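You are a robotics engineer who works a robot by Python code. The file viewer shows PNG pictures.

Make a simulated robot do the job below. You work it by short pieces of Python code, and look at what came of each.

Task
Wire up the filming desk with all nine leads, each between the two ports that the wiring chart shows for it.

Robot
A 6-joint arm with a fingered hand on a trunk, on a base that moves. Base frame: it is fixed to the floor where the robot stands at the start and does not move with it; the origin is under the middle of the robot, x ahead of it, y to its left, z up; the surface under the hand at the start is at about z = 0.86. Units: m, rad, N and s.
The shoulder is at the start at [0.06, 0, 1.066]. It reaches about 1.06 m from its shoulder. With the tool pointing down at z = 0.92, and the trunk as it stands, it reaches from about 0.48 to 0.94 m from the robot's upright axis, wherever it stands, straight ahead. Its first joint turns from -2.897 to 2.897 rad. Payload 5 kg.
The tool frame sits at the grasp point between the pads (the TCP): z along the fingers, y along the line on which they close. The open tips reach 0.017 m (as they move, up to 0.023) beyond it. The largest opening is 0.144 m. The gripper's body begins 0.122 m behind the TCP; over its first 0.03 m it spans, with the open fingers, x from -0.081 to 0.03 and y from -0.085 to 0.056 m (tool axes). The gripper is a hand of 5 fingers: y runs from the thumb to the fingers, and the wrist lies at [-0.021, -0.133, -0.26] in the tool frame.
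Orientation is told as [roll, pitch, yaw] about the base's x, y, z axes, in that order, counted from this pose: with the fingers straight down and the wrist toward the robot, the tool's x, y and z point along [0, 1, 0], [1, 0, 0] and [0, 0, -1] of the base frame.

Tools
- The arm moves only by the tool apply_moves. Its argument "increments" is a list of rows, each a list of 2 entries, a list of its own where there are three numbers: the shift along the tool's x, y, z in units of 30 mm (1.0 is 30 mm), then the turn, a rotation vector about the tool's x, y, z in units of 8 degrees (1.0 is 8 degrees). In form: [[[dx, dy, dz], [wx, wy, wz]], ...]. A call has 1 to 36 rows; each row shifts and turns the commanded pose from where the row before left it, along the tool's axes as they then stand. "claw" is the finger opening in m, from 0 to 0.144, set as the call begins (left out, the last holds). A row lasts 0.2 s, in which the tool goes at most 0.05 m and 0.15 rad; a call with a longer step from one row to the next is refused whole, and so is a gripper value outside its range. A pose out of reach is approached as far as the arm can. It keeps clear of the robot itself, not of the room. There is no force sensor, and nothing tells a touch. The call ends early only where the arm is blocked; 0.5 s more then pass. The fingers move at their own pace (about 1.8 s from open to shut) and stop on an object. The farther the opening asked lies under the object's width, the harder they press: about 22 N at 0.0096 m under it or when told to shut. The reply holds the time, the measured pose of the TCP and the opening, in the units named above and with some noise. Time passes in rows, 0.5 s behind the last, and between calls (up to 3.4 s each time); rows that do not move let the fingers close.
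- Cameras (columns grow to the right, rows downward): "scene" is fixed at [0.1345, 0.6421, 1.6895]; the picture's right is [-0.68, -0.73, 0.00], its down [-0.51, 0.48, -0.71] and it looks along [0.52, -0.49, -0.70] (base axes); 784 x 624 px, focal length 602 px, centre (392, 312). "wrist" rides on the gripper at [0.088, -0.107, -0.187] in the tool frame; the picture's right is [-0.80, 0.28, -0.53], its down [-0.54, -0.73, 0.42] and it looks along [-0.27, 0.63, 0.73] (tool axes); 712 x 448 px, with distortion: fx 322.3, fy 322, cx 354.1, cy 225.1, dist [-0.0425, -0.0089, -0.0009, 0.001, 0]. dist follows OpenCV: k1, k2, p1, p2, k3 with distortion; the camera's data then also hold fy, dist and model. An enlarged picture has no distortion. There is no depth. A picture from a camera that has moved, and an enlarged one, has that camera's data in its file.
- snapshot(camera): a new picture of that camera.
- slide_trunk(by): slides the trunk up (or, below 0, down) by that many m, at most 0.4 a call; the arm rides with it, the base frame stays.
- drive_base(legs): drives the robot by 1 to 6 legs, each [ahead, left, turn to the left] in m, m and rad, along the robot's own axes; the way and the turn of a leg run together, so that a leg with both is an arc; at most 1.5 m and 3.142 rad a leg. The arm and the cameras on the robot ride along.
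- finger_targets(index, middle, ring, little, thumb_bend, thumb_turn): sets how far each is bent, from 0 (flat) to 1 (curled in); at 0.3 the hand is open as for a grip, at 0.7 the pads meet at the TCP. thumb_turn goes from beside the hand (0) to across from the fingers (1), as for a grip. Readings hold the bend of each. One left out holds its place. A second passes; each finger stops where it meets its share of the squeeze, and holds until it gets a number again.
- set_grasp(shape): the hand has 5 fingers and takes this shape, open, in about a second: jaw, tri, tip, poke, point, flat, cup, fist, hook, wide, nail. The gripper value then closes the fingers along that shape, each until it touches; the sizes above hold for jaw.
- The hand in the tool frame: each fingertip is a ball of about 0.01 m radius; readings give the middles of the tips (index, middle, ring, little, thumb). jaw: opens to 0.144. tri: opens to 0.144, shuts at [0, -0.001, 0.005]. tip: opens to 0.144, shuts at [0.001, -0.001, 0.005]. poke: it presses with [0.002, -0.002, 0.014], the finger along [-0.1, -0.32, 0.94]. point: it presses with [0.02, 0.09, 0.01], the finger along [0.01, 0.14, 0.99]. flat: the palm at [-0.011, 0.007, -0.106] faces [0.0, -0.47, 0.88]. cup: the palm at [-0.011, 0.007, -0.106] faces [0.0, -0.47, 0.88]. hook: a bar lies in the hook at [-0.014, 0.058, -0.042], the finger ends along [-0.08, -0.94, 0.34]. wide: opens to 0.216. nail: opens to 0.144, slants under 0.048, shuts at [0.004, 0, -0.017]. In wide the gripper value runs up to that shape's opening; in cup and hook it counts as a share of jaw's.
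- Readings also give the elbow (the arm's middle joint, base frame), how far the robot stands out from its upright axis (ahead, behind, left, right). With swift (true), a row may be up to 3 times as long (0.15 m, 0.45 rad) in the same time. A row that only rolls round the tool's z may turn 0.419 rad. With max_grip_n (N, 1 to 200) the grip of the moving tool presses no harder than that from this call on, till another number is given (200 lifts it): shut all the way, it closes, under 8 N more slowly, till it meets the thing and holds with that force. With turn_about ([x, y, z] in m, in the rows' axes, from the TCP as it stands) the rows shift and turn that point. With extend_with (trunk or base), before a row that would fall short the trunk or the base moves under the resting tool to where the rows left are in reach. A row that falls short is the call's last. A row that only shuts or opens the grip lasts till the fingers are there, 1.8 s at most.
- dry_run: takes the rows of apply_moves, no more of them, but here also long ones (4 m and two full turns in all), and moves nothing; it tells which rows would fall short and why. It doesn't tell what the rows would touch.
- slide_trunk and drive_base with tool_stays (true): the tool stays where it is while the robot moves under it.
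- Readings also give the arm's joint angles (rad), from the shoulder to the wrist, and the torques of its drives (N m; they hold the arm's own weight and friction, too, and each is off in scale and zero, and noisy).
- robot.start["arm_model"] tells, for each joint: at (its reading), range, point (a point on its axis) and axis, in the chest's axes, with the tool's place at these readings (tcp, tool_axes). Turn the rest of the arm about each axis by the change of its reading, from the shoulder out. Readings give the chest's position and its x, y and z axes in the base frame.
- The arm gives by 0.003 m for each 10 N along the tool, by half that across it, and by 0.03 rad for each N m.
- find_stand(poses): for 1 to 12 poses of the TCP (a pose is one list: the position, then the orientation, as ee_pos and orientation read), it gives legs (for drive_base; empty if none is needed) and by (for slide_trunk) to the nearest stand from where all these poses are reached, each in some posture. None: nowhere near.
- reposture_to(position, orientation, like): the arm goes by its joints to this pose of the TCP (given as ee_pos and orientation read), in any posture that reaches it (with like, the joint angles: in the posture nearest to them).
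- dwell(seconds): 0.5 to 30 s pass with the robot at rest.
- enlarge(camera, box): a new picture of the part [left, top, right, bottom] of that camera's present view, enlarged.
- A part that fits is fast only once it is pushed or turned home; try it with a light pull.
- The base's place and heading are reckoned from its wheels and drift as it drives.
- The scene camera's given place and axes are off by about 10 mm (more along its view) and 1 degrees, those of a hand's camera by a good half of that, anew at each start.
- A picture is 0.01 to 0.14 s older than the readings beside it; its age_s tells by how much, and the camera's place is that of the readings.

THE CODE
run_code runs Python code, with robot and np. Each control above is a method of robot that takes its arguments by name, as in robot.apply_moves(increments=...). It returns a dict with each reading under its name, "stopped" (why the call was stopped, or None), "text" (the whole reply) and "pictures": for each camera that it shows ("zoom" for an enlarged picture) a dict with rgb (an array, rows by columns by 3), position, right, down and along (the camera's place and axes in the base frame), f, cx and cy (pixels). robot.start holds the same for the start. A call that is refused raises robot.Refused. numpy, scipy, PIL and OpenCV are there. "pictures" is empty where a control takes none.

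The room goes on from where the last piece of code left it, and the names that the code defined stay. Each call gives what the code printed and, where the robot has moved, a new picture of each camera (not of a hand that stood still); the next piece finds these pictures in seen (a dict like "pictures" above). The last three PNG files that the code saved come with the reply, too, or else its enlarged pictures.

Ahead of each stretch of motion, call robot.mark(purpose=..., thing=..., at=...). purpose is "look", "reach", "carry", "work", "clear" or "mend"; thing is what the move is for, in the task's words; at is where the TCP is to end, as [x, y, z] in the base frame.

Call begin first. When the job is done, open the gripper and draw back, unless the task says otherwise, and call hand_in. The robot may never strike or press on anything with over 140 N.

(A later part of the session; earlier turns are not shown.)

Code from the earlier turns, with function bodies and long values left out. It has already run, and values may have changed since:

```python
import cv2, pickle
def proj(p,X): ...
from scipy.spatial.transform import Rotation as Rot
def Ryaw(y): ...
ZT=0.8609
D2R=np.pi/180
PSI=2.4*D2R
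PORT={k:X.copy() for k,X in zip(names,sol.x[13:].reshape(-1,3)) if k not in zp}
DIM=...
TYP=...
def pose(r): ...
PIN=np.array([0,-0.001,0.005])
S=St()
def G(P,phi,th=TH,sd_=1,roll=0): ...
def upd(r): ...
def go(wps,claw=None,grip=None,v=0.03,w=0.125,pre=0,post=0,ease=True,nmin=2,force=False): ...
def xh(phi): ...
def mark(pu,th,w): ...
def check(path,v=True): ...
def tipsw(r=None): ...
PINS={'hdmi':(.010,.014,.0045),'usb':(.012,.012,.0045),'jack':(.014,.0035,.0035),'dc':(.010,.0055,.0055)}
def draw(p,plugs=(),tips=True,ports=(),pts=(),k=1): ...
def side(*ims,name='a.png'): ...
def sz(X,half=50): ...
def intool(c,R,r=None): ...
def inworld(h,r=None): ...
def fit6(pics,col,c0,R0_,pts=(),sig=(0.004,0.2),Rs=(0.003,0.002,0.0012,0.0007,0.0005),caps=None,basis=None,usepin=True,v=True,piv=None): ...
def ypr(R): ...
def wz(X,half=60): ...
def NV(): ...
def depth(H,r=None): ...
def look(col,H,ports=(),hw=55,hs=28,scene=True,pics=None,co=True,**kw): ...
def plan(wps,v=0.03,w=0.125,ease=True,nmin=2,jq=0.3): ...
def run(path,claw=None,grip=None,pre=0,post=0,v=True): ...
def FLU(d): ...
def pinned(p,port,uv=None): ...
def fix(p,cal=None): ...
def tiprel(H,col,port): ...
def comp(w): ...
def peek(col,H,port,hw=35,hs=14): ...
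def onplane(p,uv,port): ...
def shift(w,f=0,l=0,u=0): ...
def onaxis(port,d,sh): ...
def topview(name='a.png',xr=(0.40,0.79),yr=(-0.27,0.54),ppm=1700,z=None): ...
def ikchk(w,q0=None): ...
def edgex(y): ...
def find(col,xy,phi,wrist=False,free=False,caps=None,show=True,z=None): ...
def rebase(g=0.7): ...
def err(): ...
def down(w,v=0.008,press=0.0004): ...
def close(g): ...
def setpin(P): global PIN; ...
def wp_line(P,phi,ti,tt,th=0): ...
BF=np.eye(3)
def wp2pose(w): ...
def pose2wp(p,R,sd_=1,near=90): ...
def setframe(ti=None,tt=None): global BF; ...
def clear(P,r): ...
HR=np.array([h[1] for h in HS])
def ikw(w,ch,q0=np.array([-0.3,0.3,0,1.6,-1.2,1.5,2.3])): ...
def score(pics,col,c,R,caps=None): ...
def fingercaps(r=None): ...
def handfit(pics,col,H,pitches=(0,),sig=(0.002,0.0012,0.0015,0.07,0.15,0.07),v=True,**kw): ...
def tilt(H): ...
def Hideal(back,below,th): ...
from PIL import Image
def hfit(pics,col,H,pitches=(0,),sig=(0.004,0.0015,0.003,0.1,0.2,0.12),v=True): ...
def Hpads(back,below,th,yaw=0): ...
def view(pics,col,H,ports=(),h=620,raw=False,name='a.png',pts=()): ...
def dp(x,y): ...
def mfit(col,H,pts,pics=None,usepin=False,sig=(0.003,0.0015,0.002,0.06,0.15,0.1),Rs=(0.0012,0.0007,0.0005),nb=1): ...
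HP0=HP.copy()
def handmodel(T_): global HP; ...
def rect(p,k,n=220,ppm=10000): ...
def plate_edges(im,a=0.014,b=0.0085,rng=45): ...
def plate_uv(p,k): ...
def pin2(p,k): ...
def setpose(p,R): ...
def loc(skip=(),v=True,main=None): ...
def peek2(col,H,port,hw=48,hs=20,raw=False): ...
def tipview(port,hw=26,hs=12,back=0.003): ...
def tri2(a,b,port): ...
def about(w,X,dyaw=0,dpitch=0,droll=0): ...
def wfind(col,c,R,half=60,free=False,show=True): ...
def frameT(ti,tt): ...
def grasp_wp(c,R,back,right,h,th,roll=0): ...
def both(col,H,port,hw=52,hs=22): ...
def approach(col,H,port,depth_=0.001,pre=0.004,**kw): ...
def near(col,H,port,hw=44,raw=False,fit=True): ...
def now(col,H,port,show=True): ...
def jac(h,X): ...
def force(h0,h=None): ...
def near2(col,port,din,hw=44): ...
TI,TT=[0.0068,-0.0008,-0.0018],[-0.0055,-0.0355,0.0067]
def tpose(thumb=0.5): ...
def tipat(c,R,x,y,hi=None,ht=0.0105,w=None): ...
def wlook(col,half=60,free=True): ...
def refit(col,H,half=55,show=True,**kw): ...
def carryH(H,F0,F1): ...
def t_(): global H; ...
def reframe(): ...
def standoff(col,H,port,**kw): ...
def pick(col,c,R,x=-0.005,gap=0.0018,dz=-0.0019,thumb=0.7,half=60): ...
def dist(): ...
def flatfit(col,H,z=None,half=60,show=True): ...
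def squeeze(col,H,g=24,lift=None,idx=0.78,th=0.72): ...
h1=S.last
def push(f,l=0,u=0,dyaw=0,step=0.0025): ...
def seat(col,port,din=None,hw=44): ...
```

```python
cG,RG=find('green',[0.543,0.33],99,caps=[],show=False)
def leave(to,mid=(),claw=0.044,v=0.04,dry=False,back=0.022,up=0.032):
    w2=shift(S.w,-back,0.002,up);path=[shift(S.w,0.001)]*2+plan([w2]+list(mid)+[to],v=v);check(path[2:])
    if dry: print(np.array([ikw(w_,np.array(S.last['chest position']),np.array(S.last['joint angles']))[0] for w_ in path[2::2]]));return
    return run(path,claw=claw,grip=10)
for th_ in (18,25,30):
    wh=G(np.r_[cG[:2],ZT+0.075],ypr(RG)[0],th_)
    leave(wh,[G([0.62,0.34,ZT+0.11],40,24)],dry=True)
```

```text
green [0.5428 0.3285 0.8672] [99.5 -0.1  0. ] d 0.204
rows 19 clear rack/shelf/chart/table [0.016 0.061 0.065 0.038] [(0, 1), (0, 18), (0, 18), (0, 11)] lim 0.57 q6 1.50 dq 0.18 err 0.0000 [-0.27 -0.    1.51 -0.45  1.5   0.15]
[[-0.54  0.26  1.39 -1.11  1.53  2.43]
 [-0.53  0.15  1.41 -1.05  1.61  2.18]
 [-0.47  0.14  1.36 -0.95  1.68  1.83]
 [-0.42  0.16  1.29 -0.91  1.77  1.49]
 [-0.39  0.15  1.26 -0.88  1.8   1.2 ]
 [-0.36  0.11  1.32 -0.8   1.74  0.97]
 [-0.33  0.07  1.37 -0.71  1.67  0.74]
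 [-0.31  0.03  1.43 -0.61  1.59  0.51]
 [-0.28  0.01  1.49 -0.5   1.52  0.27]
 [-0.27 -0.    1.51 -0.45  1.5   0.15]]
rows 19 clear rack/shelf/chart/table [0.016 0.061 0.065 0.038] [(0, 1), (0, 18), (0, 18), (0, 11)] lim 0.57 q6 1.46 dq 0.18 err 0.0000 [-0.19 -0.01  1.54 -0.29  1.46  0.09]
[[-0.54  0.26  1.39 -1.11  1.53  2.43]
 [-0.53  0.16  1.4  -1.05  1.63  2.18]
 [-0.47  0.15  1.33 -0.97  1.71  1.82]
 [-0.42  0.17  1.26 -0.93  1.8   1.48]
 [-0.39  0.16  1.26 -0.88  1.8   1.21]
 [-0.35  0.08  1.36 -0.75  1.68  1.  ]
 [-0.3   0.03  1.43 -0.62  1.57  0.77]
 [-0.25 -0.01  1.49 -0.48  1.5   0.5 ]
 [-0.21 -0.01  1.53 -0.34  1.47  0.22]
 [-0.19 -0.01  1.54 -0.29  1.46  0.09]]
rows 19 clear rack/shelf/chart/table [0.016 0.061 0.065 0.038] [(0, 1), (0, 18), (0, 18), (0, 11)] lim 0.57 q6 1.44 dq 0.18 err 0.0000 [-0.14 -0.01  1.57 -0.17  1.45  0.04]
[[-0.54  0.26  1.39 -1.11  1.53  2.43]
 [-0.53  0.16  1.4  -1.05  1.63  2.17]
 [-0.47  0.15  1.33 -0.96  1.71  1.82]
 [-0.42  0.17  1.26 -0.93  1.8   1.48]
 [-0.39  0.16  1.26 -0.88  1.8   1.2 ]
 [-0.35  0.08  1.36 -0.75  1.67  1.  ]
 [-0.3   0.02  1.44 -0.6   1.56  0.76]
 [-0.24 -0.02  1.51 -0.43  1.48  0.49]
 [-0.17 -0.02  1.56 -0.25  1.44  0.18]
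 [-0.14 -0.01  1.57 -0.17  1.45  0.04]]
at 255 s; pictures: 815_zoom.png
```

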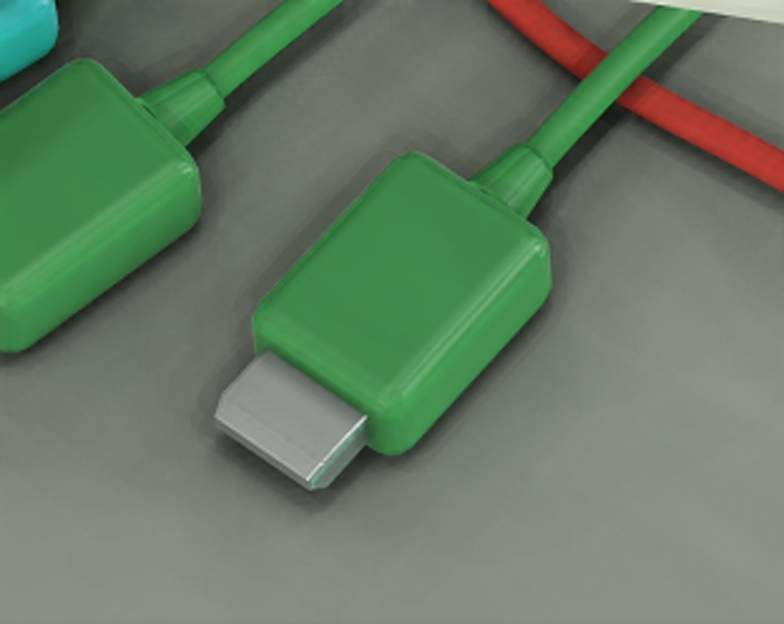

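```python
topview('a.png')
r=robot.snapshot(camera='scene');Image.fromarray(r['pictures']['scene']['rgb']).resize((1176,936),Image.BICUBIC).save('b.png')
print(S.w,S.last['joint angles'],S.last['chest position'],S.last['fingertips']);print(DIM,TYP)
```

```text
[ 0.7255  0.3554  0.9099 -2.6998 49.7603  1.     -0.7206] [-0.532, 0.291, 0.0, 1.4, -1.107, 1.471, 2.464] [0.0025, 0.1484, 0.7964] [[0.0068, 0.003, -0.0013], [-0.0129, -0.0084, -0.0822], [-0.0355, -0.0136, -0.0884], [-0.0513, -0.0141, -0.0951], [-0.0097, -0.026, 0.0059]]
{'hdmi': (0.028, 0.0208, 0.012, 0.003), 'usb': (0.028, 0.016, 0.012, 0.003), 'jack': (0.028, 0.0122, 0.0125, 0.003), 'dc': (0.028, 0.013, 0.0132, 0.003)} {'green': 'hdmi', 'blue': 'hdmi', 'teal': 'usb', 'white': 'usb', 'red': 'jack', 'yellow': 'jack', 'pink': 'dc', 'purple': 'dc', 'orange': 'dc'}
at 255 s; pictures: a.png, b.png
```

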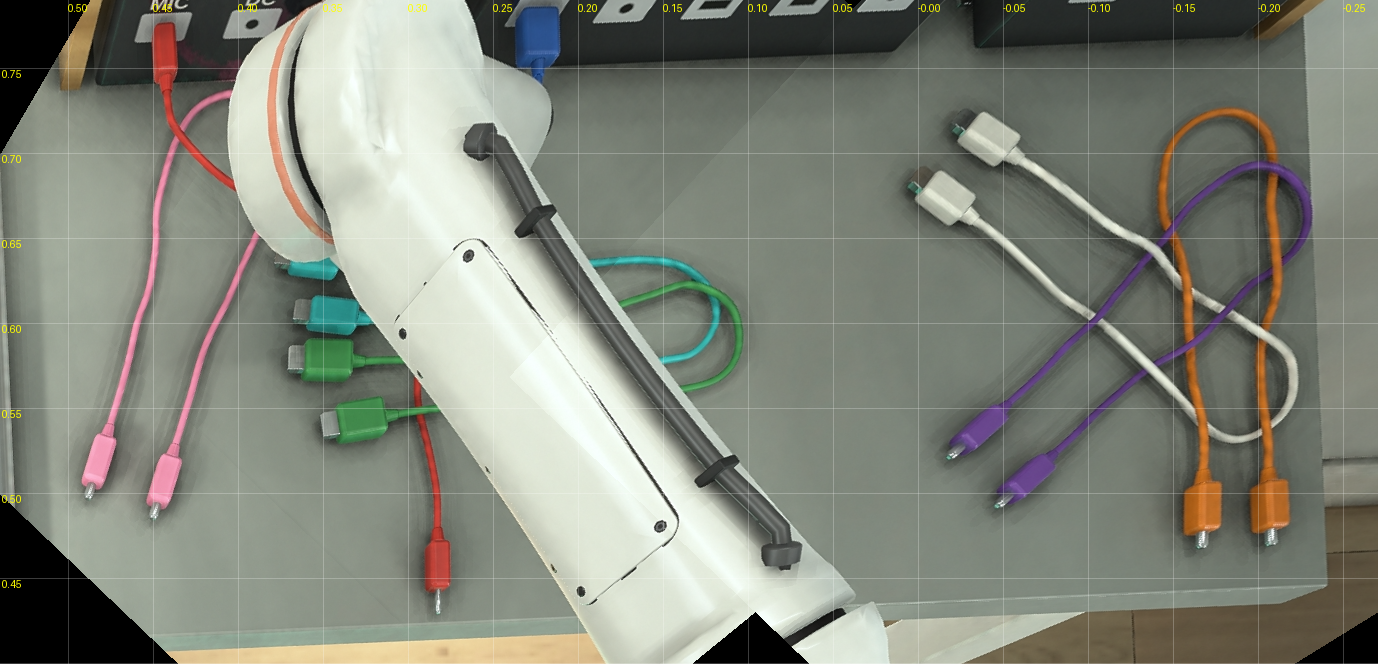

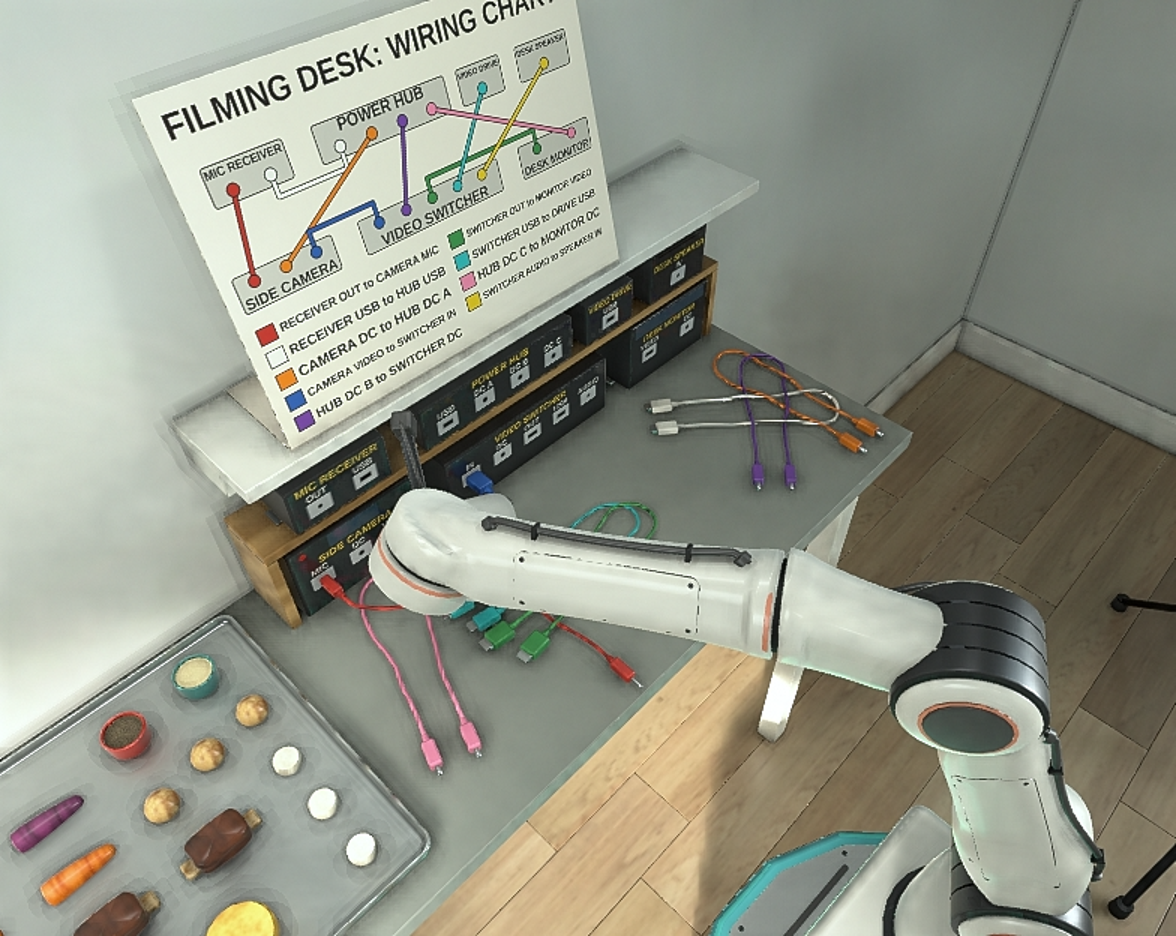

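```python
cG,RG=find('green',(0.5428,0.3285),99.5,show=False);i1=S.ims[0]
cG1,RG1=find('green',(0.578,0.347),92,show=False);i2=S.ims[0]
cT2,RT2=find('teal',(0.605,0.345),85,show=False);i3=S.ims[0]
cR1,RR1=find('red',(0.458,0.283),180,show=False);i4=S.ims[0]
side(i1,i2,i3,i4)
print(HP0.round(3),HR.round(3))
```

```text
green [0.5428 0.3285 0.8672] [99.5 -0.   0. ] d 0.204
green [0.5781 0.3479 0.8672] [88.8 -0.   0. ] d 0.168
teal [0.6044 0.3446 0.8672] [83.1 -0.   0. ] d 0.142
red [0.4568 0.2829 0.8675] [-179.9   -0.     0.1] d 0.292
[[ 0.     0.02   0.005]
 [ 0.    -0.022  0.004]
 [ 0.002  0.028 -0.013]
 [ 0.005  0.039 -0.047]
 [ 0.01   0.038 -0.1  ]
 [ 0.    -0.04  -0.03 ]
 [ 0.002 -0.05  -0.07 ]
 [ 0.005 -0.045 -0.11 ]
 [ 0.    -0.05  -0.16 ]
 [-0.015  0.045 -0.043]
 [-0.014  0.003 -0.045]
 [-0.037  0.043 -0.053]
 [-0.036  0.002 -0.053]
 [-0.058  0.03  -0.065]
 [-0.055 -0.003 -0.063]
 [-0.064  0.03  -0.095]
 [-0.03   0.042 -0.09 ]
 [-0.06  -0.03  -0.15 ]
 [ 0.091 -0.118 -0.206]
 [-0.021 -0.085 -0.197]] [0.01  0.01  0.008 0.015 0.017 0.018 0.02  0.028 0.033 0.014 0.014 0.014 0.014 0.014 0.014 0.018 0.017 0.025 0.018 0.04 ]
at 255 s; pictures: a.png
```

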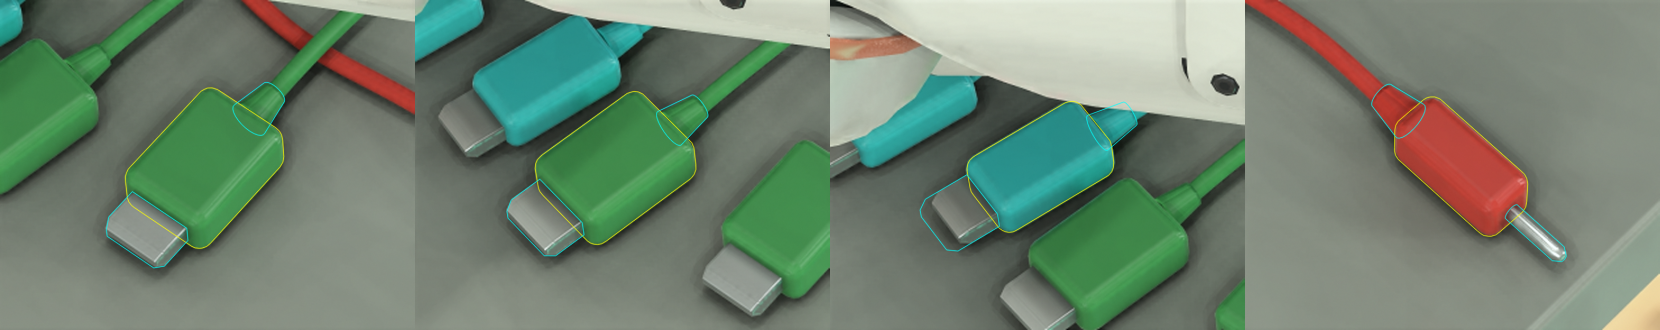

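```python
PINS['usb']=(0.0095,0.012,0.0045)
to=G(np.r_[(cG-0.005*xh(99.5))[:2],ZT+0.040],99.5,28)
mid=[G([0.62,0.34,ZT+0.10],40,30),G([0.548,0.325,ZT+0.062],92,28)]
leave(to,mid,dry=True)
mark('clear','blue lead',shift(S.w,-0.022,0.002,0.032))
w2=shift(S.w,-0.022,0.002,0.032);path=[shift(S.w,0.001)]*2+plan([w2]+mid+[to],v=0.04)
print(len(path),np.array(path).round(3))
```

```text
rows 18 clear rack/shelf/chart/table [0.016 0.061 0.066 0.038] [(0, 1), (0, 18), (0, 18), (17, 9)] lim 0.57 q6 1.35 dq 0.17 err 0.0000 [-0.15 -0.02  1.65 -0.17  1.35  0.07]
[[-0.54  0.26  1.39 -1.12  1.53  2.43]
 [-0.53  0.14  1.45 -1.03  1.57  2.2 ]
 [-0.46  0.1   1.43 -0.91  1.58  1.86]
 [-0.4   0.08  1.41 -0.82  1.6   1.53]
 [-0.35  0.04  1.45 -0.71  1.55  1.24]
 [-0.3  -0.01  1.52 -0.58  1.47  0.97]
 [-0.24 -0.05  1.57 -0.43  1.41  0.67]
 [-0.19 -0.05  1.61 -0.3   1.39  0.36]
 [-0.15 -0.03  1.64 -0.19  1.36  0.1 ]]
20 [[ 0.727  0.355  0.91  -2.7   49.76   1.    -0.721]
 [ 0.727  0.355  0.91  -2.7   49.76   1.    -0.721]
 [ 0.715  0.356  0.927 -2.7   49.76   1.    -0.721]
 [ 0.686  0.356  0.948 -0.712 48.464  1.    -0.671]
 [ 0.67   0.353  0.954  5.281 44.752  1.    -0.529]
 [ 0.659  0.351  0.957 11.37  41.231  1.    -0.395]
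 [ 0.65   0.348  0.958 17.573 37.922  1.    -0.272]
 [ 0.642  0.346  0.96  23.908 34.893  1.    -0.16 ]
 [ 0.634  0.343  0.961 30.419 32.277  1.    -0.068]
 [ 0.624  0.341  0.961 37.168 30.387  1.    -0.008]
 [ 0.613  0.339  0.961 44.139 29.702  1.     0.   ]
 [ 0.602  0.336  0.959 51.137 29.252  1.     0.   ]
 [ 0.59   0.334  0.956 58.139 28.871  1.     0.   ]
 [ 0.58   0.332  0.952 65.145 28.557  1.     0.   ]
 [ 0.57   0.33   0.946 72.153 28.31   1.     0.   ]
 [ 0.561  0.328  0.939 79.164 28.132  1.     0.   ]
 [ 0.553  0.326  0.931 86.176 28.028  1.     0.   ]
 [ 0.547  0.325  0.921 93.189 28.     1.     0.   ]
 [ 0.544  0.324  0.907 97.747 28.     1.     0.   ]
 [ 0.544  0.324  0.901 99.5   28.     1.     0.   ]]
at 255 s; pictures: none, as the robot has not moved
```

```python
def inT(w):
    "a way point of the pick frame, told in the present frame"
    global BF
    b,pn=BF.copy(),PIN.copy();setframe(TI,TT);p,R=wp2pose(w);BF=b;setpin(pn);return pose2wp(p,R,w[5],w[3])
def hoverT(c,R,th,x=-0.005,h=0.032,col='green',dyaw=0):
    ph=ypr(R)[0];ph+=360*round((S.w[3]-ph)/360) if abs(ph-S.w[3])>200 else 0
    off=DIM[TYP[col]][1]/2+0.0095+0.0018-0.0188
    return G(np.r_[(c+x*xh(ph)+off*xh(ph-90))[:2],ZT+h],ph+dyaw,th)
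def toT():
    frameT(TI,TT);handmodel(True);tpose()
to=inT(hoverT(cG,RG,28));print(to)
mid=[G([0.62,0.34,ZT+0.095],40,30),to+np.array([0.004,0.001,0.022,-7,0,0,0])]
mark('clear','blue lead',shift(S.w,-0.022,0.002,0.032))
w2=shift(S.w,-0.022,0.002,0.032);path=[shift(S.w,0.001)]*2+plan([w2]+mid+[to],v=0.04);check(path[2:])
run(path[:5],claw=0.044,grip=10) if False else None
r=leave(to,mid)
mark('reach','green lead',to);toT()
cG,RG=wfind('green',cG,RG)
```

```text
[  0.5514   0.323    0.8914 105.5412  29.3002   1.      -2.2393]
rows 19 clear rack/shelf/chart/table [0.016 0.061 0.065 0.029] [(0, 1), (0, 18), (0, 18), (18, 9)] lim 0.57 q6 1.31 dq 0.17 err 0.0000 [-0.12  0.01  1.66 -0.07  1.31 -0.09]
rows 19 clear rack/shelf/chart/table [0.016 0.061 0.065 0.029] [(0, 1), (0, 18), (0, 18), (18, 9)] lim 0.57 q6 1.31 dq 0.17 err 0.0000 [-0.12  0.01  1.66 -0.07  1.31 -0.09]
t 260.1 err mm [ 2.1 -1.7 -1.7] mrad [-0. -5.  1.] w 0.0417 tq [-0.29, -17.44, 0.99, -17.15, 0.73, -0.92, -0.29]
t 261.4 [0.0019, 0.0267, 0.0073] [-0.0026, -0.0468, 0.0041]
fit d [ 0.  -0.2 -0. ] [-0.1  0.2 -0. ] +- [0.2 0.1 1.1] [1.1 1.1 0.5] n [102, 85] rms 0.09
green [0.5435 0.3287 0.8672] h 6.0 [99.6  0.2 -0. ]
tips in plug frame [[-12.8, -46.2, 5.8], [-3.6, 22.1, 31.8]]
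at 261 s; pictures: scene, wrist, a.png
```

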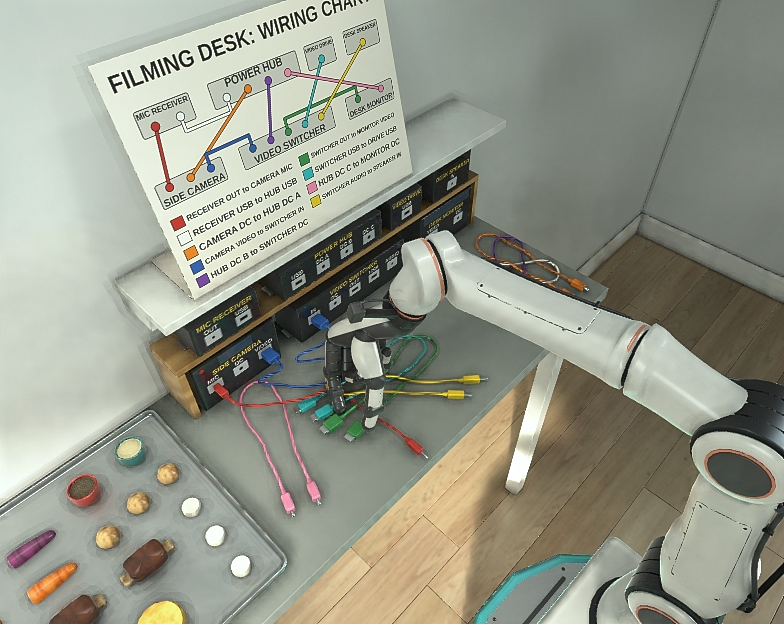

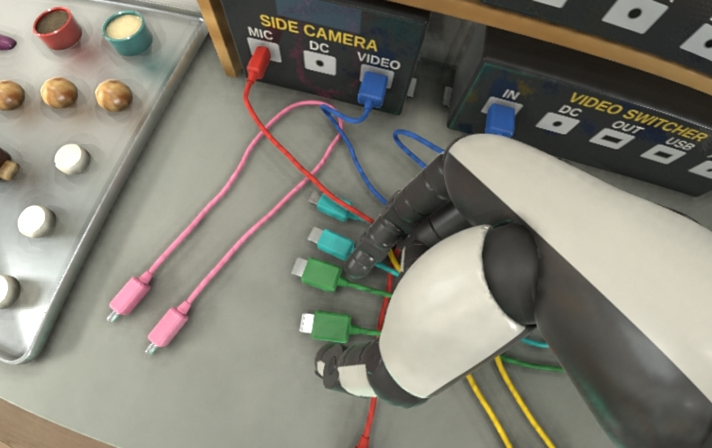

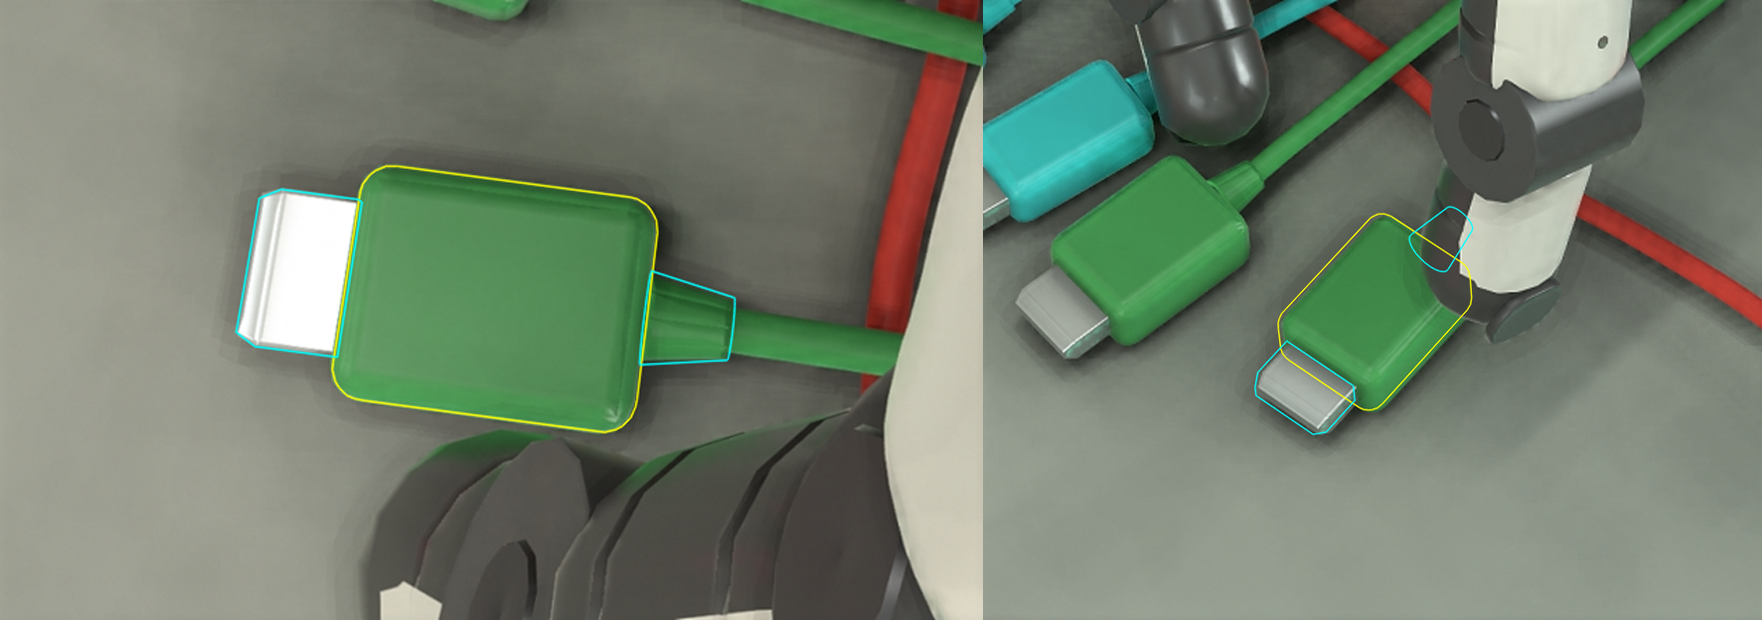

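```python
print(S.last['bend'],S.last['fingertips']);print(((tipsw()-[0,0,ZT])*1000).round(1));print(S.last['text'])
side(sz(tipsw()[0],45)['rgb'],wz(tipsw()[0],70)['rgb'])
```

```text
[0.6, 0.98, 0.99, 1.0, 0.51, 1.0] [[0.0019, 0.0267, 0.0073], [-0.0126, -0.0082, -0.0776], [-0.0345, -0.0133, -0.0868], [-0.0509, -0.0131, -0.0957], [-0.0026, -0.0468, 0.0041]]
[[591.2 323.9  11.8]
 [580.7 277.3  91.5]
 [574.7 253.8  93. ]
 [574.6 235.2  94.5]
 [522.3 321.6  37.8]]
t: 261.4
ee_pos: [0.5679, 0.3203, 0.8877]
orientation: [0.408, 0.346, -0.046]
gripper_width: 0.0586
shape: fingers
bend: [0.6, 0.98, 0.99, 1.0, 0.51, 1.0]
fingertips: [[0.0019, 0.0267, 0.0073], [-0.0126, -0.0082, -0.0776], [-0.0345, -0.0133, -0.0868], [-0.0509, -0.0131, -0.0957], [-0.0026, -0.0468, 0.0041]]
joint angles: [-0.115, 0.012, 0.0, 1.655, -0.063, 1.302, -0.091]
joint torques: [-0.27, -18.7, 1.27, -18.28, 0.86, -0.72, -0.28]
elbow: [0.1074, 0.1493, 1.1516]
trunk travel left (down, up): [-0.205, 0.385]
robot x, y, heading: [-0.0013, 0.1454, -0.002]
stands out: [0.659, 0.319, 0.319, 0.319]
chest position: [0.0006, 0.1478, 0.7973]
chest axes: [[1.0, -0.0021, -0.0008], [0.0021, 1.0, -0.0006], [0.0008, 0.0006, 1.0]]
at 261 s; pictures: a.png
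```

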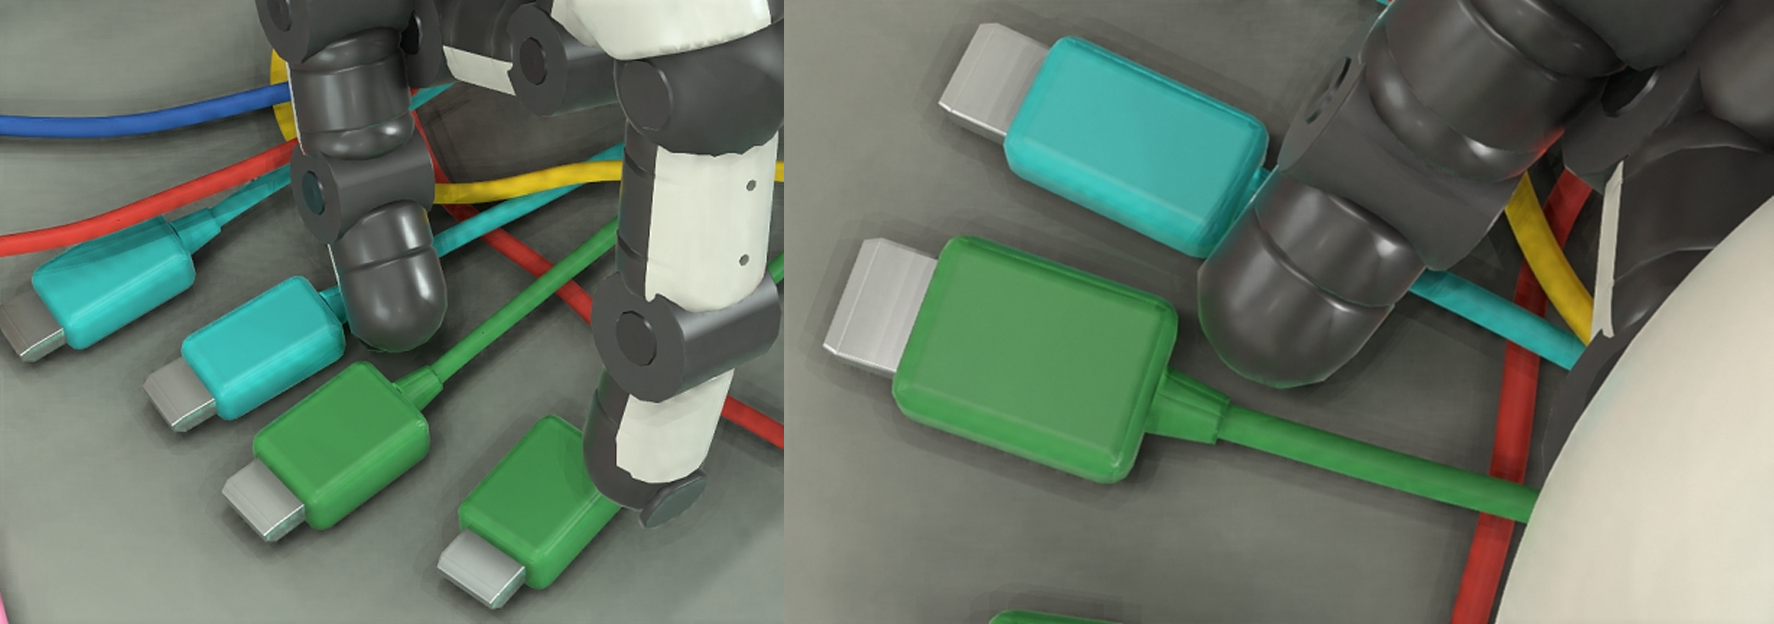

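```python
mark('reach','green lead',hoverT(cG,RG,28,h=0.0095))
w=S.w.copy();w[2]+=0.010;go([w],force=True)
r=robot.finger_targets(index=0.74,middle=1.0,ring=1.0,little=1.0);upd(r);print(r['t'],r['bend'],r['fingertips'])
cG,RG=wfind('green',cG,RG);print(S.w)
```

```text
rows 2 clear rack/shelf/chart/table [0.098 0.115 0.128 0.034] [(0, 4), (1, 8), (1, 8), (0, 2)] lim 0.92 q6 1.32 dq 0.02 err 0.0000 [-0.12  0.01  1.63 -0.08  1.34 -0.09]
t 262.2 err mm [ 1.5 -1.   0.4] mrad [-1. -5. -4.] w 0.0586 tq [-0.27, -17.73, 0.59, -18.54, 0.81, -0.64, -0.24]
263.4 [0.72, 1.0, 1.0, 1.0, 0.53, 1.0] [[0.0079, 0.007, 0.0018], [-0.0129, -0.0101, -0.0823], [-0.0349, -0.0137, -0.0883], [-0.0508, -0.0143, -0.0951], [-0.0015, -0.0468, 0.0048]]
fit d [ 0.  -0.1  0.2] [-0.1  0.2  0.3] +- [0.2 0.1 1.1] [1.1 1.1 0.4] n [98, 85] rms 0.08
green [0.542  0.3288 0.8676] h 6.4 [99.7  0.5 -0.1]
tips in plug frame [[-5.9, -30.7, 30.2], [-2.1, 22.5, 42.5]]
[ 0.5464  0.324   0.9032 99.5    28.      1.     -0.    ]
at 263 s; pictures: scene, wrist, a.png
```

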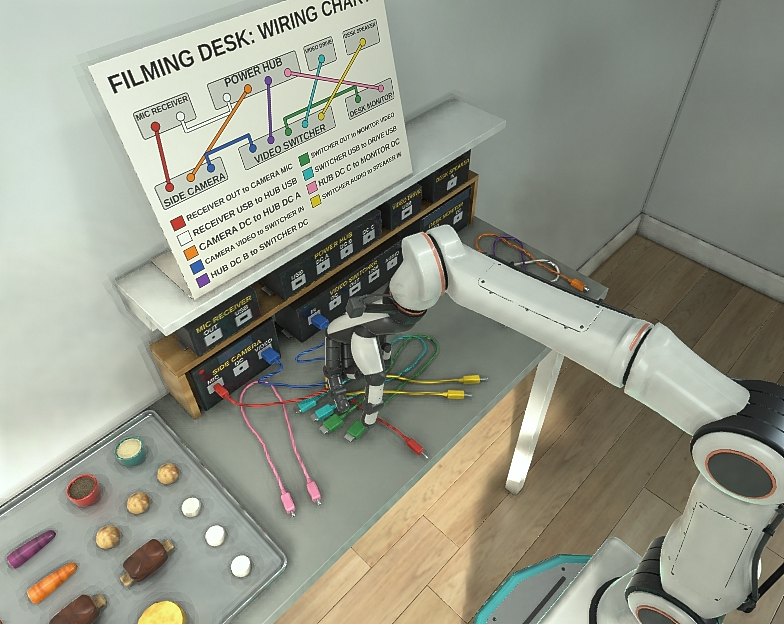

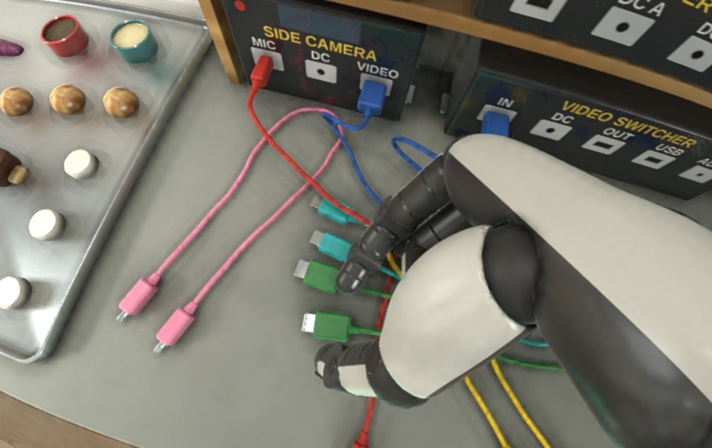

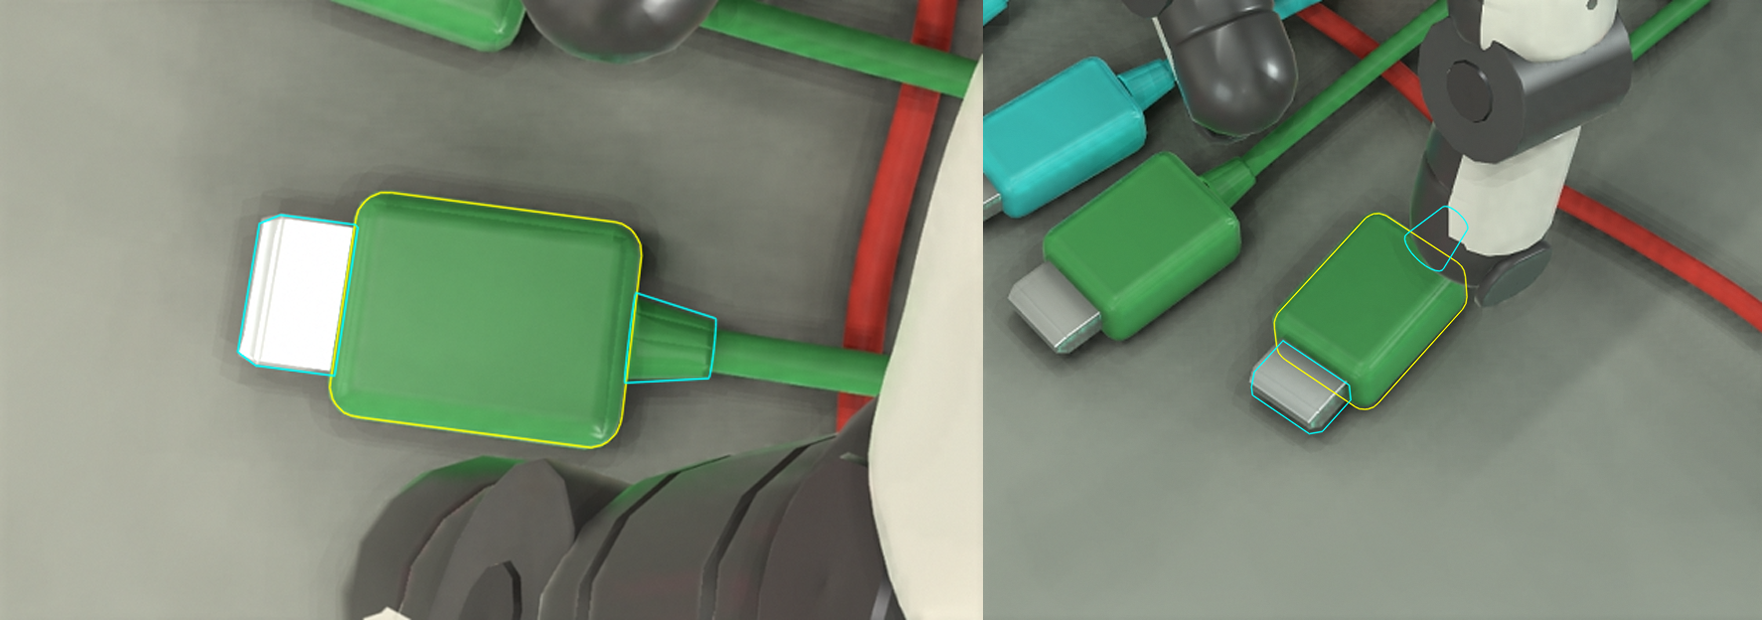

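```python
r=robot.snapshot(camera='wrist'); print({k:v for k,v in r.items() if k not in('pictures',)})
```

```text
{'stopped': None, 'text': 'taken', 'taken': ''}
at 263 s; pictures: none, as the robot has not moved
```

```python
for i,h in enumerate(S.hist):
    if 'bend' in h: print(i,h['t'],h.get('shape'),h['bend'],h['fingertips'][0],h['fingertips'][4],h['gripper_width'])
    else: print(i,h['t'],h.get('shape'),h['fingertips'][0],h['fingertips'][4],h['gripper_width'])
```

```text
0.0288
52 111.2 fingers [0.74, 0.93, 0.95, 0.96, 0.66, 1.0] [0.007, -0.0031, -0.0034] [-0.0036, -0.0417, 0.0053] 0.0269
53 112.5 fingers [0.74, 0.93, 0.95, 0.96, 0.68, 1.0] [0.0075, -0.0009, -0.0017] [-0.0052, -0.0365, 0.0073] 0.0228
54 114.2 fingers [0.73, 0.93, 0.95, 0.96, 0.68, 1.0] [0.0065, 0.0003, -0.0016] [-0.0054, -0.0359, 0.0069] 0.0228
55 116.8 fingers [0.73, 0.93, 0.95, 0.96, 0.68, 1.0] [0.0065, 0.0003, -0.0016] [-0.0054, -0.0359, 0.0069] 0.0228
56 119.2 fingers [0.73, 0.93, 0.95, 0.96, 0.68, 1.0] [0.0073, -0.001, -0.0011] [0.0001, -0.0367, 0.0069] 0.0233
57 122.2 fingers [0.73, 0.93, 0.95, 0.96, 0.68, 1.0] [0.008, 0.0007, 0.0001] [-0.0053, -0.0338, 0.0066] 0.023
58 123.3 fingers [0.73, 0.93, 0.95, 0.96, 0.68, 1.0] [0.008, 0.0007, 0.0001] [-0.0053, -0.0338, 0.0066] 0.023
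59 123.9 fingers [0.73, 0.93, 0.95, 0.96, 0.68, 1.0] [0.008, 0.0007, 0.0001] [-0.0053, -0.0338, 0.0066] 0.023
60 124.6 fingers [0.73, 0.93, 0.95, 0.96, 0.68, 1.0] [0.008, 0.0007, 0.0001] [-0.0053, -0.0338, 0.0066] 0.0227
61 125.7 fingers [0.73, 0.93, 0.95, 0.96, 0.68, 1.0] [0.0076, 0.0, -0.0008] [-0.0042, -0.0332, 0.0072] 0.0214
62 127.1 fingers [0.73, 0.93, 0.95, 0.96, 0.68, 1.0] [0.008, 0.0005, -0.0006] [-0.0063, -0.0318, 0.0061] 0.0211
63 128.0 fingers [0.72, 0.93, 0.95, 0.96, 0.66, 1.0] [0.0093, 0.0044, 0.0015] [-0.0063, -0.0264, 0.005] 0.0195
64 149.3 fingers [0.72, 0.93, 0.95, 0.96, 0.66, 1.0] [0.0104, 0.0062, 0.002] [-0.0048, -0.025, 0.0051] 0.0199
65 159.3 fingers [0.71, 0.93, 0.95, 0.96, 0.65, 1.0] [0.0104, 0.0062, 0.002] [-0.0066, -0.0254, 0.0054] 0.02
66 161.0 fingers [0.71, 0.93, 0.95, 0.96, 0.64, 1.0] [0.0104, 0.0062, 0.002] [-0.006, -0.0255, 0.004] 0.02
67 169.5 fingers [0.71, 0.93, 0.95, 0.96, 0.64, 1.0] [0.0101, 0.0076, 0.0032] [-0.005, -0.0252, 0.0052] 0.02
68 175.7 fingers [0.73, 0.93, 0.95, 0.96, 0.53, 1.0] [0.0071, -0.0007, -0.0004] [-0.0094, -0.0525, 0.0027] 0.0393
69 177.6 fingers [0.73, 0.93, 0.95, 0.96, 0.54, 1.0] [0.0057, -0.0022, 0.0001] [-0.007, -0.0483, 0.0035] 0.0323
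70 178.8 fingers [0.73, 0.97, 0.99, 1.0, 0.53, 1.0] [0.0073, -0.0002, -0.0003] [-0.007, -0.0483, 0.0035] 0.0358
71 180.0 fingers [0.74, 1.0, 1.0, 1.0, 0.53, 1.0] [0.0066, -0.003, -0.0024] [-0.007, -0.0483, 0.0035] 0.033
72 181.4 fingers [0.74, 1.0, 1.0, 1.0, 0.68, 1.0] [0.0068, -0.0003, -0.0018] [-0.006, -0.0355, 0.0067] 0.0225
73 182.3 fingers [0.74, 1.0, 1.0, 1.0, 0.7, 1.0] [0.0086, -0.0011, -0.0016] [-0.0046, -0.0328, 0.0069] 0.0213
74 183.1 fingers [0.73, 1.0, 1.0, 1.0, 0.7, 1.0] [0.007, 0.0012, -0.0015] [-0.0061, -0.0315, 0.007] 0.021
75 184.0 fingers [0.73, 1.0, 1.0, 1.0, 0.7, 1.0] [0.0071, 0.0034, 0.0003] [-0.0076, -0.0286, 0.0058] 0.0209
76 187.2 fingers [0.73, 1.0, 1.0, 1.0, 0.7, 1.0] [0.0071, 0.0034, 0.0003] [-0.0076, -0.0286, 0.0058] 0.0211
77 188.5 fingers [0.73, 1.0, 1.0, 1.0, 0.7, 1.0] [0.0071, 0.0034, 0.0003] [-0.0076, -0.0286, 0.0058] 0.0211
78 189.4 fingers [0.73, 1.0, 1.0, 1.0, 0.7, 1.0] [0.0065, 0.0045, 0.0] [-0.0092, -0.0281, 0.0065] 0.0209
79 190.0 fingers [0.72, 1.0, 1.0, 1.0, 0.7, 1.0] [0.0065, 0.0045, 0.0] [-0.0092, -0.027, 0.0058] 0.0207
80 190.9 fingers [0.73, 1.0, 1.0, 1.0, 0.69, 1.0] [0.0066, 0.0027, -0.0007] [-0.0126, -0.0249, 0.0054] 0.0195
81 191.3 fingers [0.73, 1.0, 1.0, 1.0, 0.69, 1.0] [0.0067, 0.004, 0.0] [-0.0121, -0.0249, 0.0053] 0.0195
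82 193.2 fingers [0.7, 1.0, 1.0, 1.0, 0.6, 1.0] [0.0084, 0.01, 0.005] [-0.0034, -0.0375, 0.0038] 0.0329
83 194.1 fingers [0.7, 1.0, 1.0, 1.0, 0.6, 1.0] [0.0084, 0.01, 0.005] [-0.0034, -0.0375, 0.0038] 0.0329
84 195.2 fingers [0.69, 1.0, 1.0, 1.0, 0.68, 1.0] [0.0102, 0.012, 0.0062] [-0.0043, -0.0217, 0.0039] 0.0219
85 196.1 fingers [0.67, 1.0, 1.0, 1.0, 0.68, 1.0] [0.0105, 0.0138, 0.0051] [-0.0042, -0.0199, 0.0045] 0.0221
86 197.4 fingers [0.66, 1.0, 1.0, 1.0, 0.68, 1.0] [0.011, 0.0154, 0.0076] [-0.0043, -0.0186, 0.0055] 0.0221
87 198.5 fingers [0.65, 1.0, 1.0, 1.0, 0.67, 1.0] [0.0103, 0.0167, 0.0072] [-0.007, -0.0149, 0.0029] 0.021
88 199.2 fingers [0.65, 1.0, 1.0, 1.0, 0.67, 1.0] [0.0103, 0.0167, 0.0072] [-0.0085, -0.0132, 0.003] 0.021
89 200.1 fingers [0.65, 1.0, 1.0, 1.0, 0.67, 1.0] [0.0103, 0.0167, 0.0072] [-0.0085, -0.0132, 0.003] 0.0208
90 200.8 fingers [0.65, 1.0, 1.0, 1.0, 0.67, 1.0] [0.0106, 0.0171, 0.0066] [-0.0085, -0.0132, 0.003] 0.0208
91 201.3 fingers [0.65, 1.0, 1.0, 1.0, 0.67, 1.0] [0.0106, 0.0171, 0.0066] [-0.0085, -0.0132, 0.003] 0.0211
92 202.0 fingers [0.65, 1.0, 1.0, 1.0, 0.68, 1.0] [0.0113, 0.0165, 0.0077] [-0.006, -0.0154, 0.0039] 0.0211
93 204.6 tip [0.6, 0.93, 0.95, 0.96, 0.6, 1.0] [0.0002, 0.0266, 0.0062] [-0.0003, -0.028, 0.0048] 0.0351
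94 205.9 fingers [0.74, 1.0, 1.0, 1.0, 0.58, 1.0] [0.0084, -0.0017, -0.0022] [-0.0032, -0.0463, 0.0039] 0.0315
95 207.8 fingers [0.74, 1.0, 1.0, 1.0, 0.58, 1.0] [0.0074, -0.0034, -0.0036] [-0.0024, -0.0473, 0.0032] 0.0306
96 209.2 fingers [0.74, 1.0, 1.0, 1.0, 0.58, 1.0] [0.0074, -0.0034, -0.0036] [-0.0024, -0.0473, 0.0032] 0.0307
97 209.7 fingers [0.74, 1.0, 1.0, 1.0, 0.58, 1.0] [0.0083, -0.0033, -0.0029] [-0.0024, -0.0473, 0.0032] 0.0297
98 210.9 fingers [0.74, 1.0, 1.0, 1.0, 0.67, 1.0] [0.0081, -0.0006, -0.0026] [-0.0041, -0.0363, 0.0074] 0.0233
99 213.0 fingers [0.73, 1.0, 1.0, 1.0, 0.69, 1.0] [0.0081, 0.0013, -0.0003] [-0.0071, -0.0328, 0.0072] 0.0225
100 213.7 fingers [0.72, 1.0, 1.0, 1.0, 0.69, 1.0] [0.0093, 0.0046, 0.0012] [-0.0066, -0.0285, 0.0063] 0.0212
101 214.7 fingers [0.71, 1.0, 1.0, 1.0, 0.7, 1.0] [0.0095, 0.0094, 0.0029] [-0.0018, -0.0242, 0.0057] 0.0206
102 217.5 fingers [0.72, 1.0, 1.0, 1.0, 0.69, 1.0] [0.0081, 0.003, 0.0006] [0.0022, -0.0122, 0.004] 0.0018
103 218.7 fingers [0.74, 1.0, 1.0, 1.0, 0.57, 1.0] [0.0079, -0.0034, -0.0021] [-0.0015, -0.0496, 0.0041] 0.0324
104 221.8 fingers [0.74, 1.0, 1.0, 1.0, 0.53, 1.0] [0.0079, -0.0034, -0.0021] [-0.0015, -0.0487, 0.005] 0.0328
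105 223.0 fingers [0.74, 1.0, 1.0, 1.0, 0.53, 1.0] [0.0079, -0.0034, -0.0021] [-0.0015, -0.0487, 0.005] 0.0328
106 224.3 fingers [0.73, 1.0, 1.0, 1.0, 0.68, 1.0] [0.0065, -0.0008, -0.002] [-0.0033, -0.0349, 0.0065] 0.0223
107 225.0 fingers [0.74, 1.0, 1.0, 1.0, 0.68, 1.0] [0.0065, -0.0008, -0.002] [-0.0038, -0.0368, 0.0075] 0.0222
108 227.9 fingers [0.73, 1.0, 1.0, 1.0, 0.7, 1.0] [0.008, 0.0001, -0.0009] [-0.0062, -0.0309, 0.0063] 0.0203
109 229.7 fingers [0.74, 1.0, 1.0, 1.0, 0.7, 1.0] [0.0093, -0.0028, -0.0029] [-0.0049, -0.0329, 0.0083] 0.0204
110 231.0 fingers [0.75, 1.0, 1.0, 1.0, 0.46, 1.0] [0.0093, -0.0047, -0.0041] [-0.007, -0.0602, 0.0039] 0.0436
111 232.7 fingers [0.74, 1.0, 1.0, 1.0, 0.6, 1.0] [0.0087, -0.0026, -0.0031] [-0.0034, -0.0394, 0.005] 0.0252
112 233.9 fingers [0.74, 1.0, 1.0, 1.0, 0.68, 1.0] [0.0096, -0.0014, -0.002] [-0.0035, -0.0371, 0.0067] 0.0246
113 237.7 fingers [0.74, 1.0, 1.0, 1.0, 0.68, 1.0] [0.0096, -0.0014, -0.002] [-0.0035, -0.0371, 0.0067] 0.0246
114 238.6 fingers [0.73, 1.0, 1.0, 1.0, 0.7, 1.0] [0.0075, 0.0027, -0.0016] [-0.0077, -0.0284, 0.0058] 0.0205
115 241.2 fingers [0.73, 1.0, 1.0, 1.0, 0.7, 1.0] [0.0075, 0.0027, -0.0016] [-0.0077, -0.0284, 0.0058] 0.0205
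116 243.3 fingers [0.73, 1.0, 1.0, 1.0, 0.7, 1.0] [0.0075, 0.0027, -0.0016] [-0.0077, -0.0284, 0.0058] 0.0205
117 244.3 fingers [0.73, 1.0, 1.0, 1.0, 0.7, 1.0] [0.0078, 0.0027, -0.0022] [-0.0092, -0.0266, 0.006] 0.0203
118 254.3 fingers [0.73, 1.0, 1.0, 1.0, 0.7, 1.0] [0.0078, 0.0027, -0.0022] [-0.011, -0.0277, 0.0059] 0.0205
119 254.7 fingers [0.73, 1.0, 1.0, 1.0, 0.69, 1.0] [0.0068, 0.003, -0.0013] [-0.0114, -0.0253, 0.0045] 0.0205
120 255.4 fingers [0.73, 1.0, 1.0, 1.0, 0.7, 1.0] [0.0068, 0.003, -0.0013] [-0.0097, -0.026, 0.0059] 0.0205
121 260.1 tip [0.58, 0.93, 0.95, 0.96, 0.58, 1.0] [-0.0001, 0.0296, 0.0059] [0.0001, -0.0329, 0.0033] 0.0417
122 261.4 fingers [0.6, 0.98, 0.99, 1.0, 0.51, 1.0] [0.0019, 0.0267, 0.0073] [-0.0026, -0.0468, 0.0041] 0.0586
123 262.2 fingers [0.6, 1.0, 1.0, 1.0, 0.51, 1.0] [0.0019, 0.0267, 0.0073] [-0.0024, -0.0469, 0.0043] 0.0586
124 263.4 fingers [0.72, 1.0, 1.0, 1.0, 0.53, 1.0] [0.0079, 0.007, 0.0018] [-0.0015, -0.0468, 0.0048] 0.0395
at 263 s; pictures: none, as the robot has not moved
```

```python
p,Rt=pose(S.last)
def circ(pic,X,r,colr):
    q=fix(pic);u=proj(q,X);d=(X-q['position'])@q['along'];im=pic.setdefault('ann',pic['rgb'].copy())
    cv2.circle(im,(int(u[0]),int(u[1])),int(q['f']*r/d),colr,1,cv2.LINE_AA);return im
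X1=p+Rt@np.array(S.last['fingertips'][0]);X2=p+Rt@np.array([0.008,-0.002,-0.0025]);X3=p+Rt@np.array(S.last['fingertips'][4])
out=[]
for pic in(wz((X1+X3)/2,100),sz((X1+X3)/2,45)):
    circ(pic,X1,0.01,(255,0,0));circ(pic,X3,0.01,(255,0,0));out.append(circ(pic,X2,0.01,(255,255,0)))
side(*out)
```

```text
at 263 s; pictures: a.png
```

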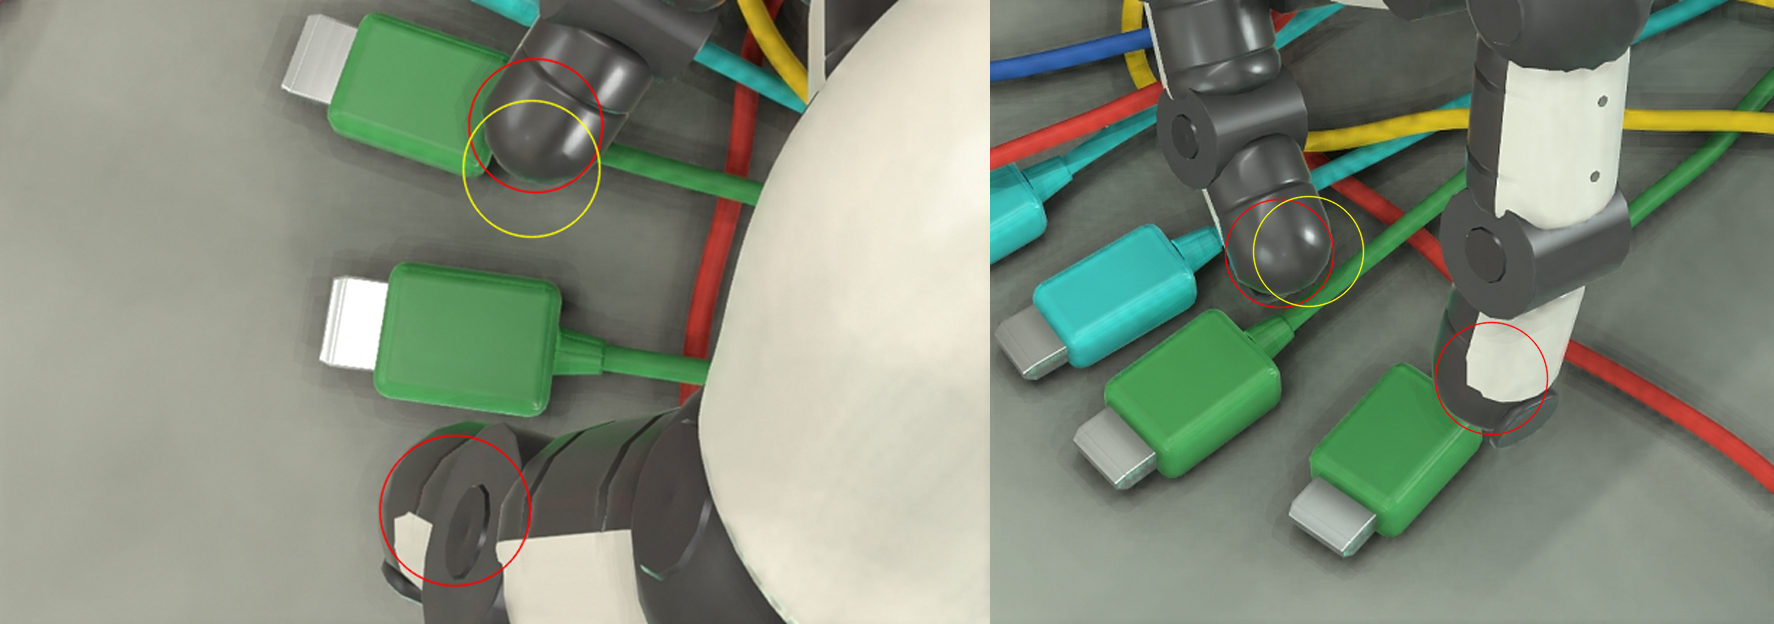

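```python
w=hoverT(cG,RG,28,h=0.026);go([w],v=0.02,force=True);print(S.last['bend'],S.last['fingertips'][0],S.last['fingertips'][4])
cG,RG=wfind('green',cG,RG,show=False)
```

```text
rows 2 clear rack/shelf/chart/table [0.098 0.118 0.132 0.023] [(0, 4), (0, 8), (0, 8), (1, 2)] lim 0.90 q6 1.29 dq 0.02 err 0.0000 [-0.12  0.01  1.67 -0.06  1.29 -0.09]
t 264.2 err mm [ 2.  -0.8 -1.7] mrad [-3. -2. -5.] w 0.0321 tq [0.06, -18.03, 0.68, -18.36, 0.81, -0.57, -0.16]
[0.74, 1.0, 1.0, 1.0, 0.56, 1.0] [0.0066, -0.0032, -0.0026] [-0.0029, -0.0479, 0.0051]
fit d [-0.  -0.2 -0.4] [-0.   0.3  0.5] +- [0.2 0.1 1. ] [1.1 1.1 0.5] n [103, 85] rms 0.07
green [0.5429 0.3286 0.8671] h 5.8 [99.5  0.8 -0.1]
tips in plug frame [[-6.1, -20.8, 19.8], [-2.1, 25.1, 25.0]]
at 264 s; pictures: scene, wrist, 840_zoom.png
```

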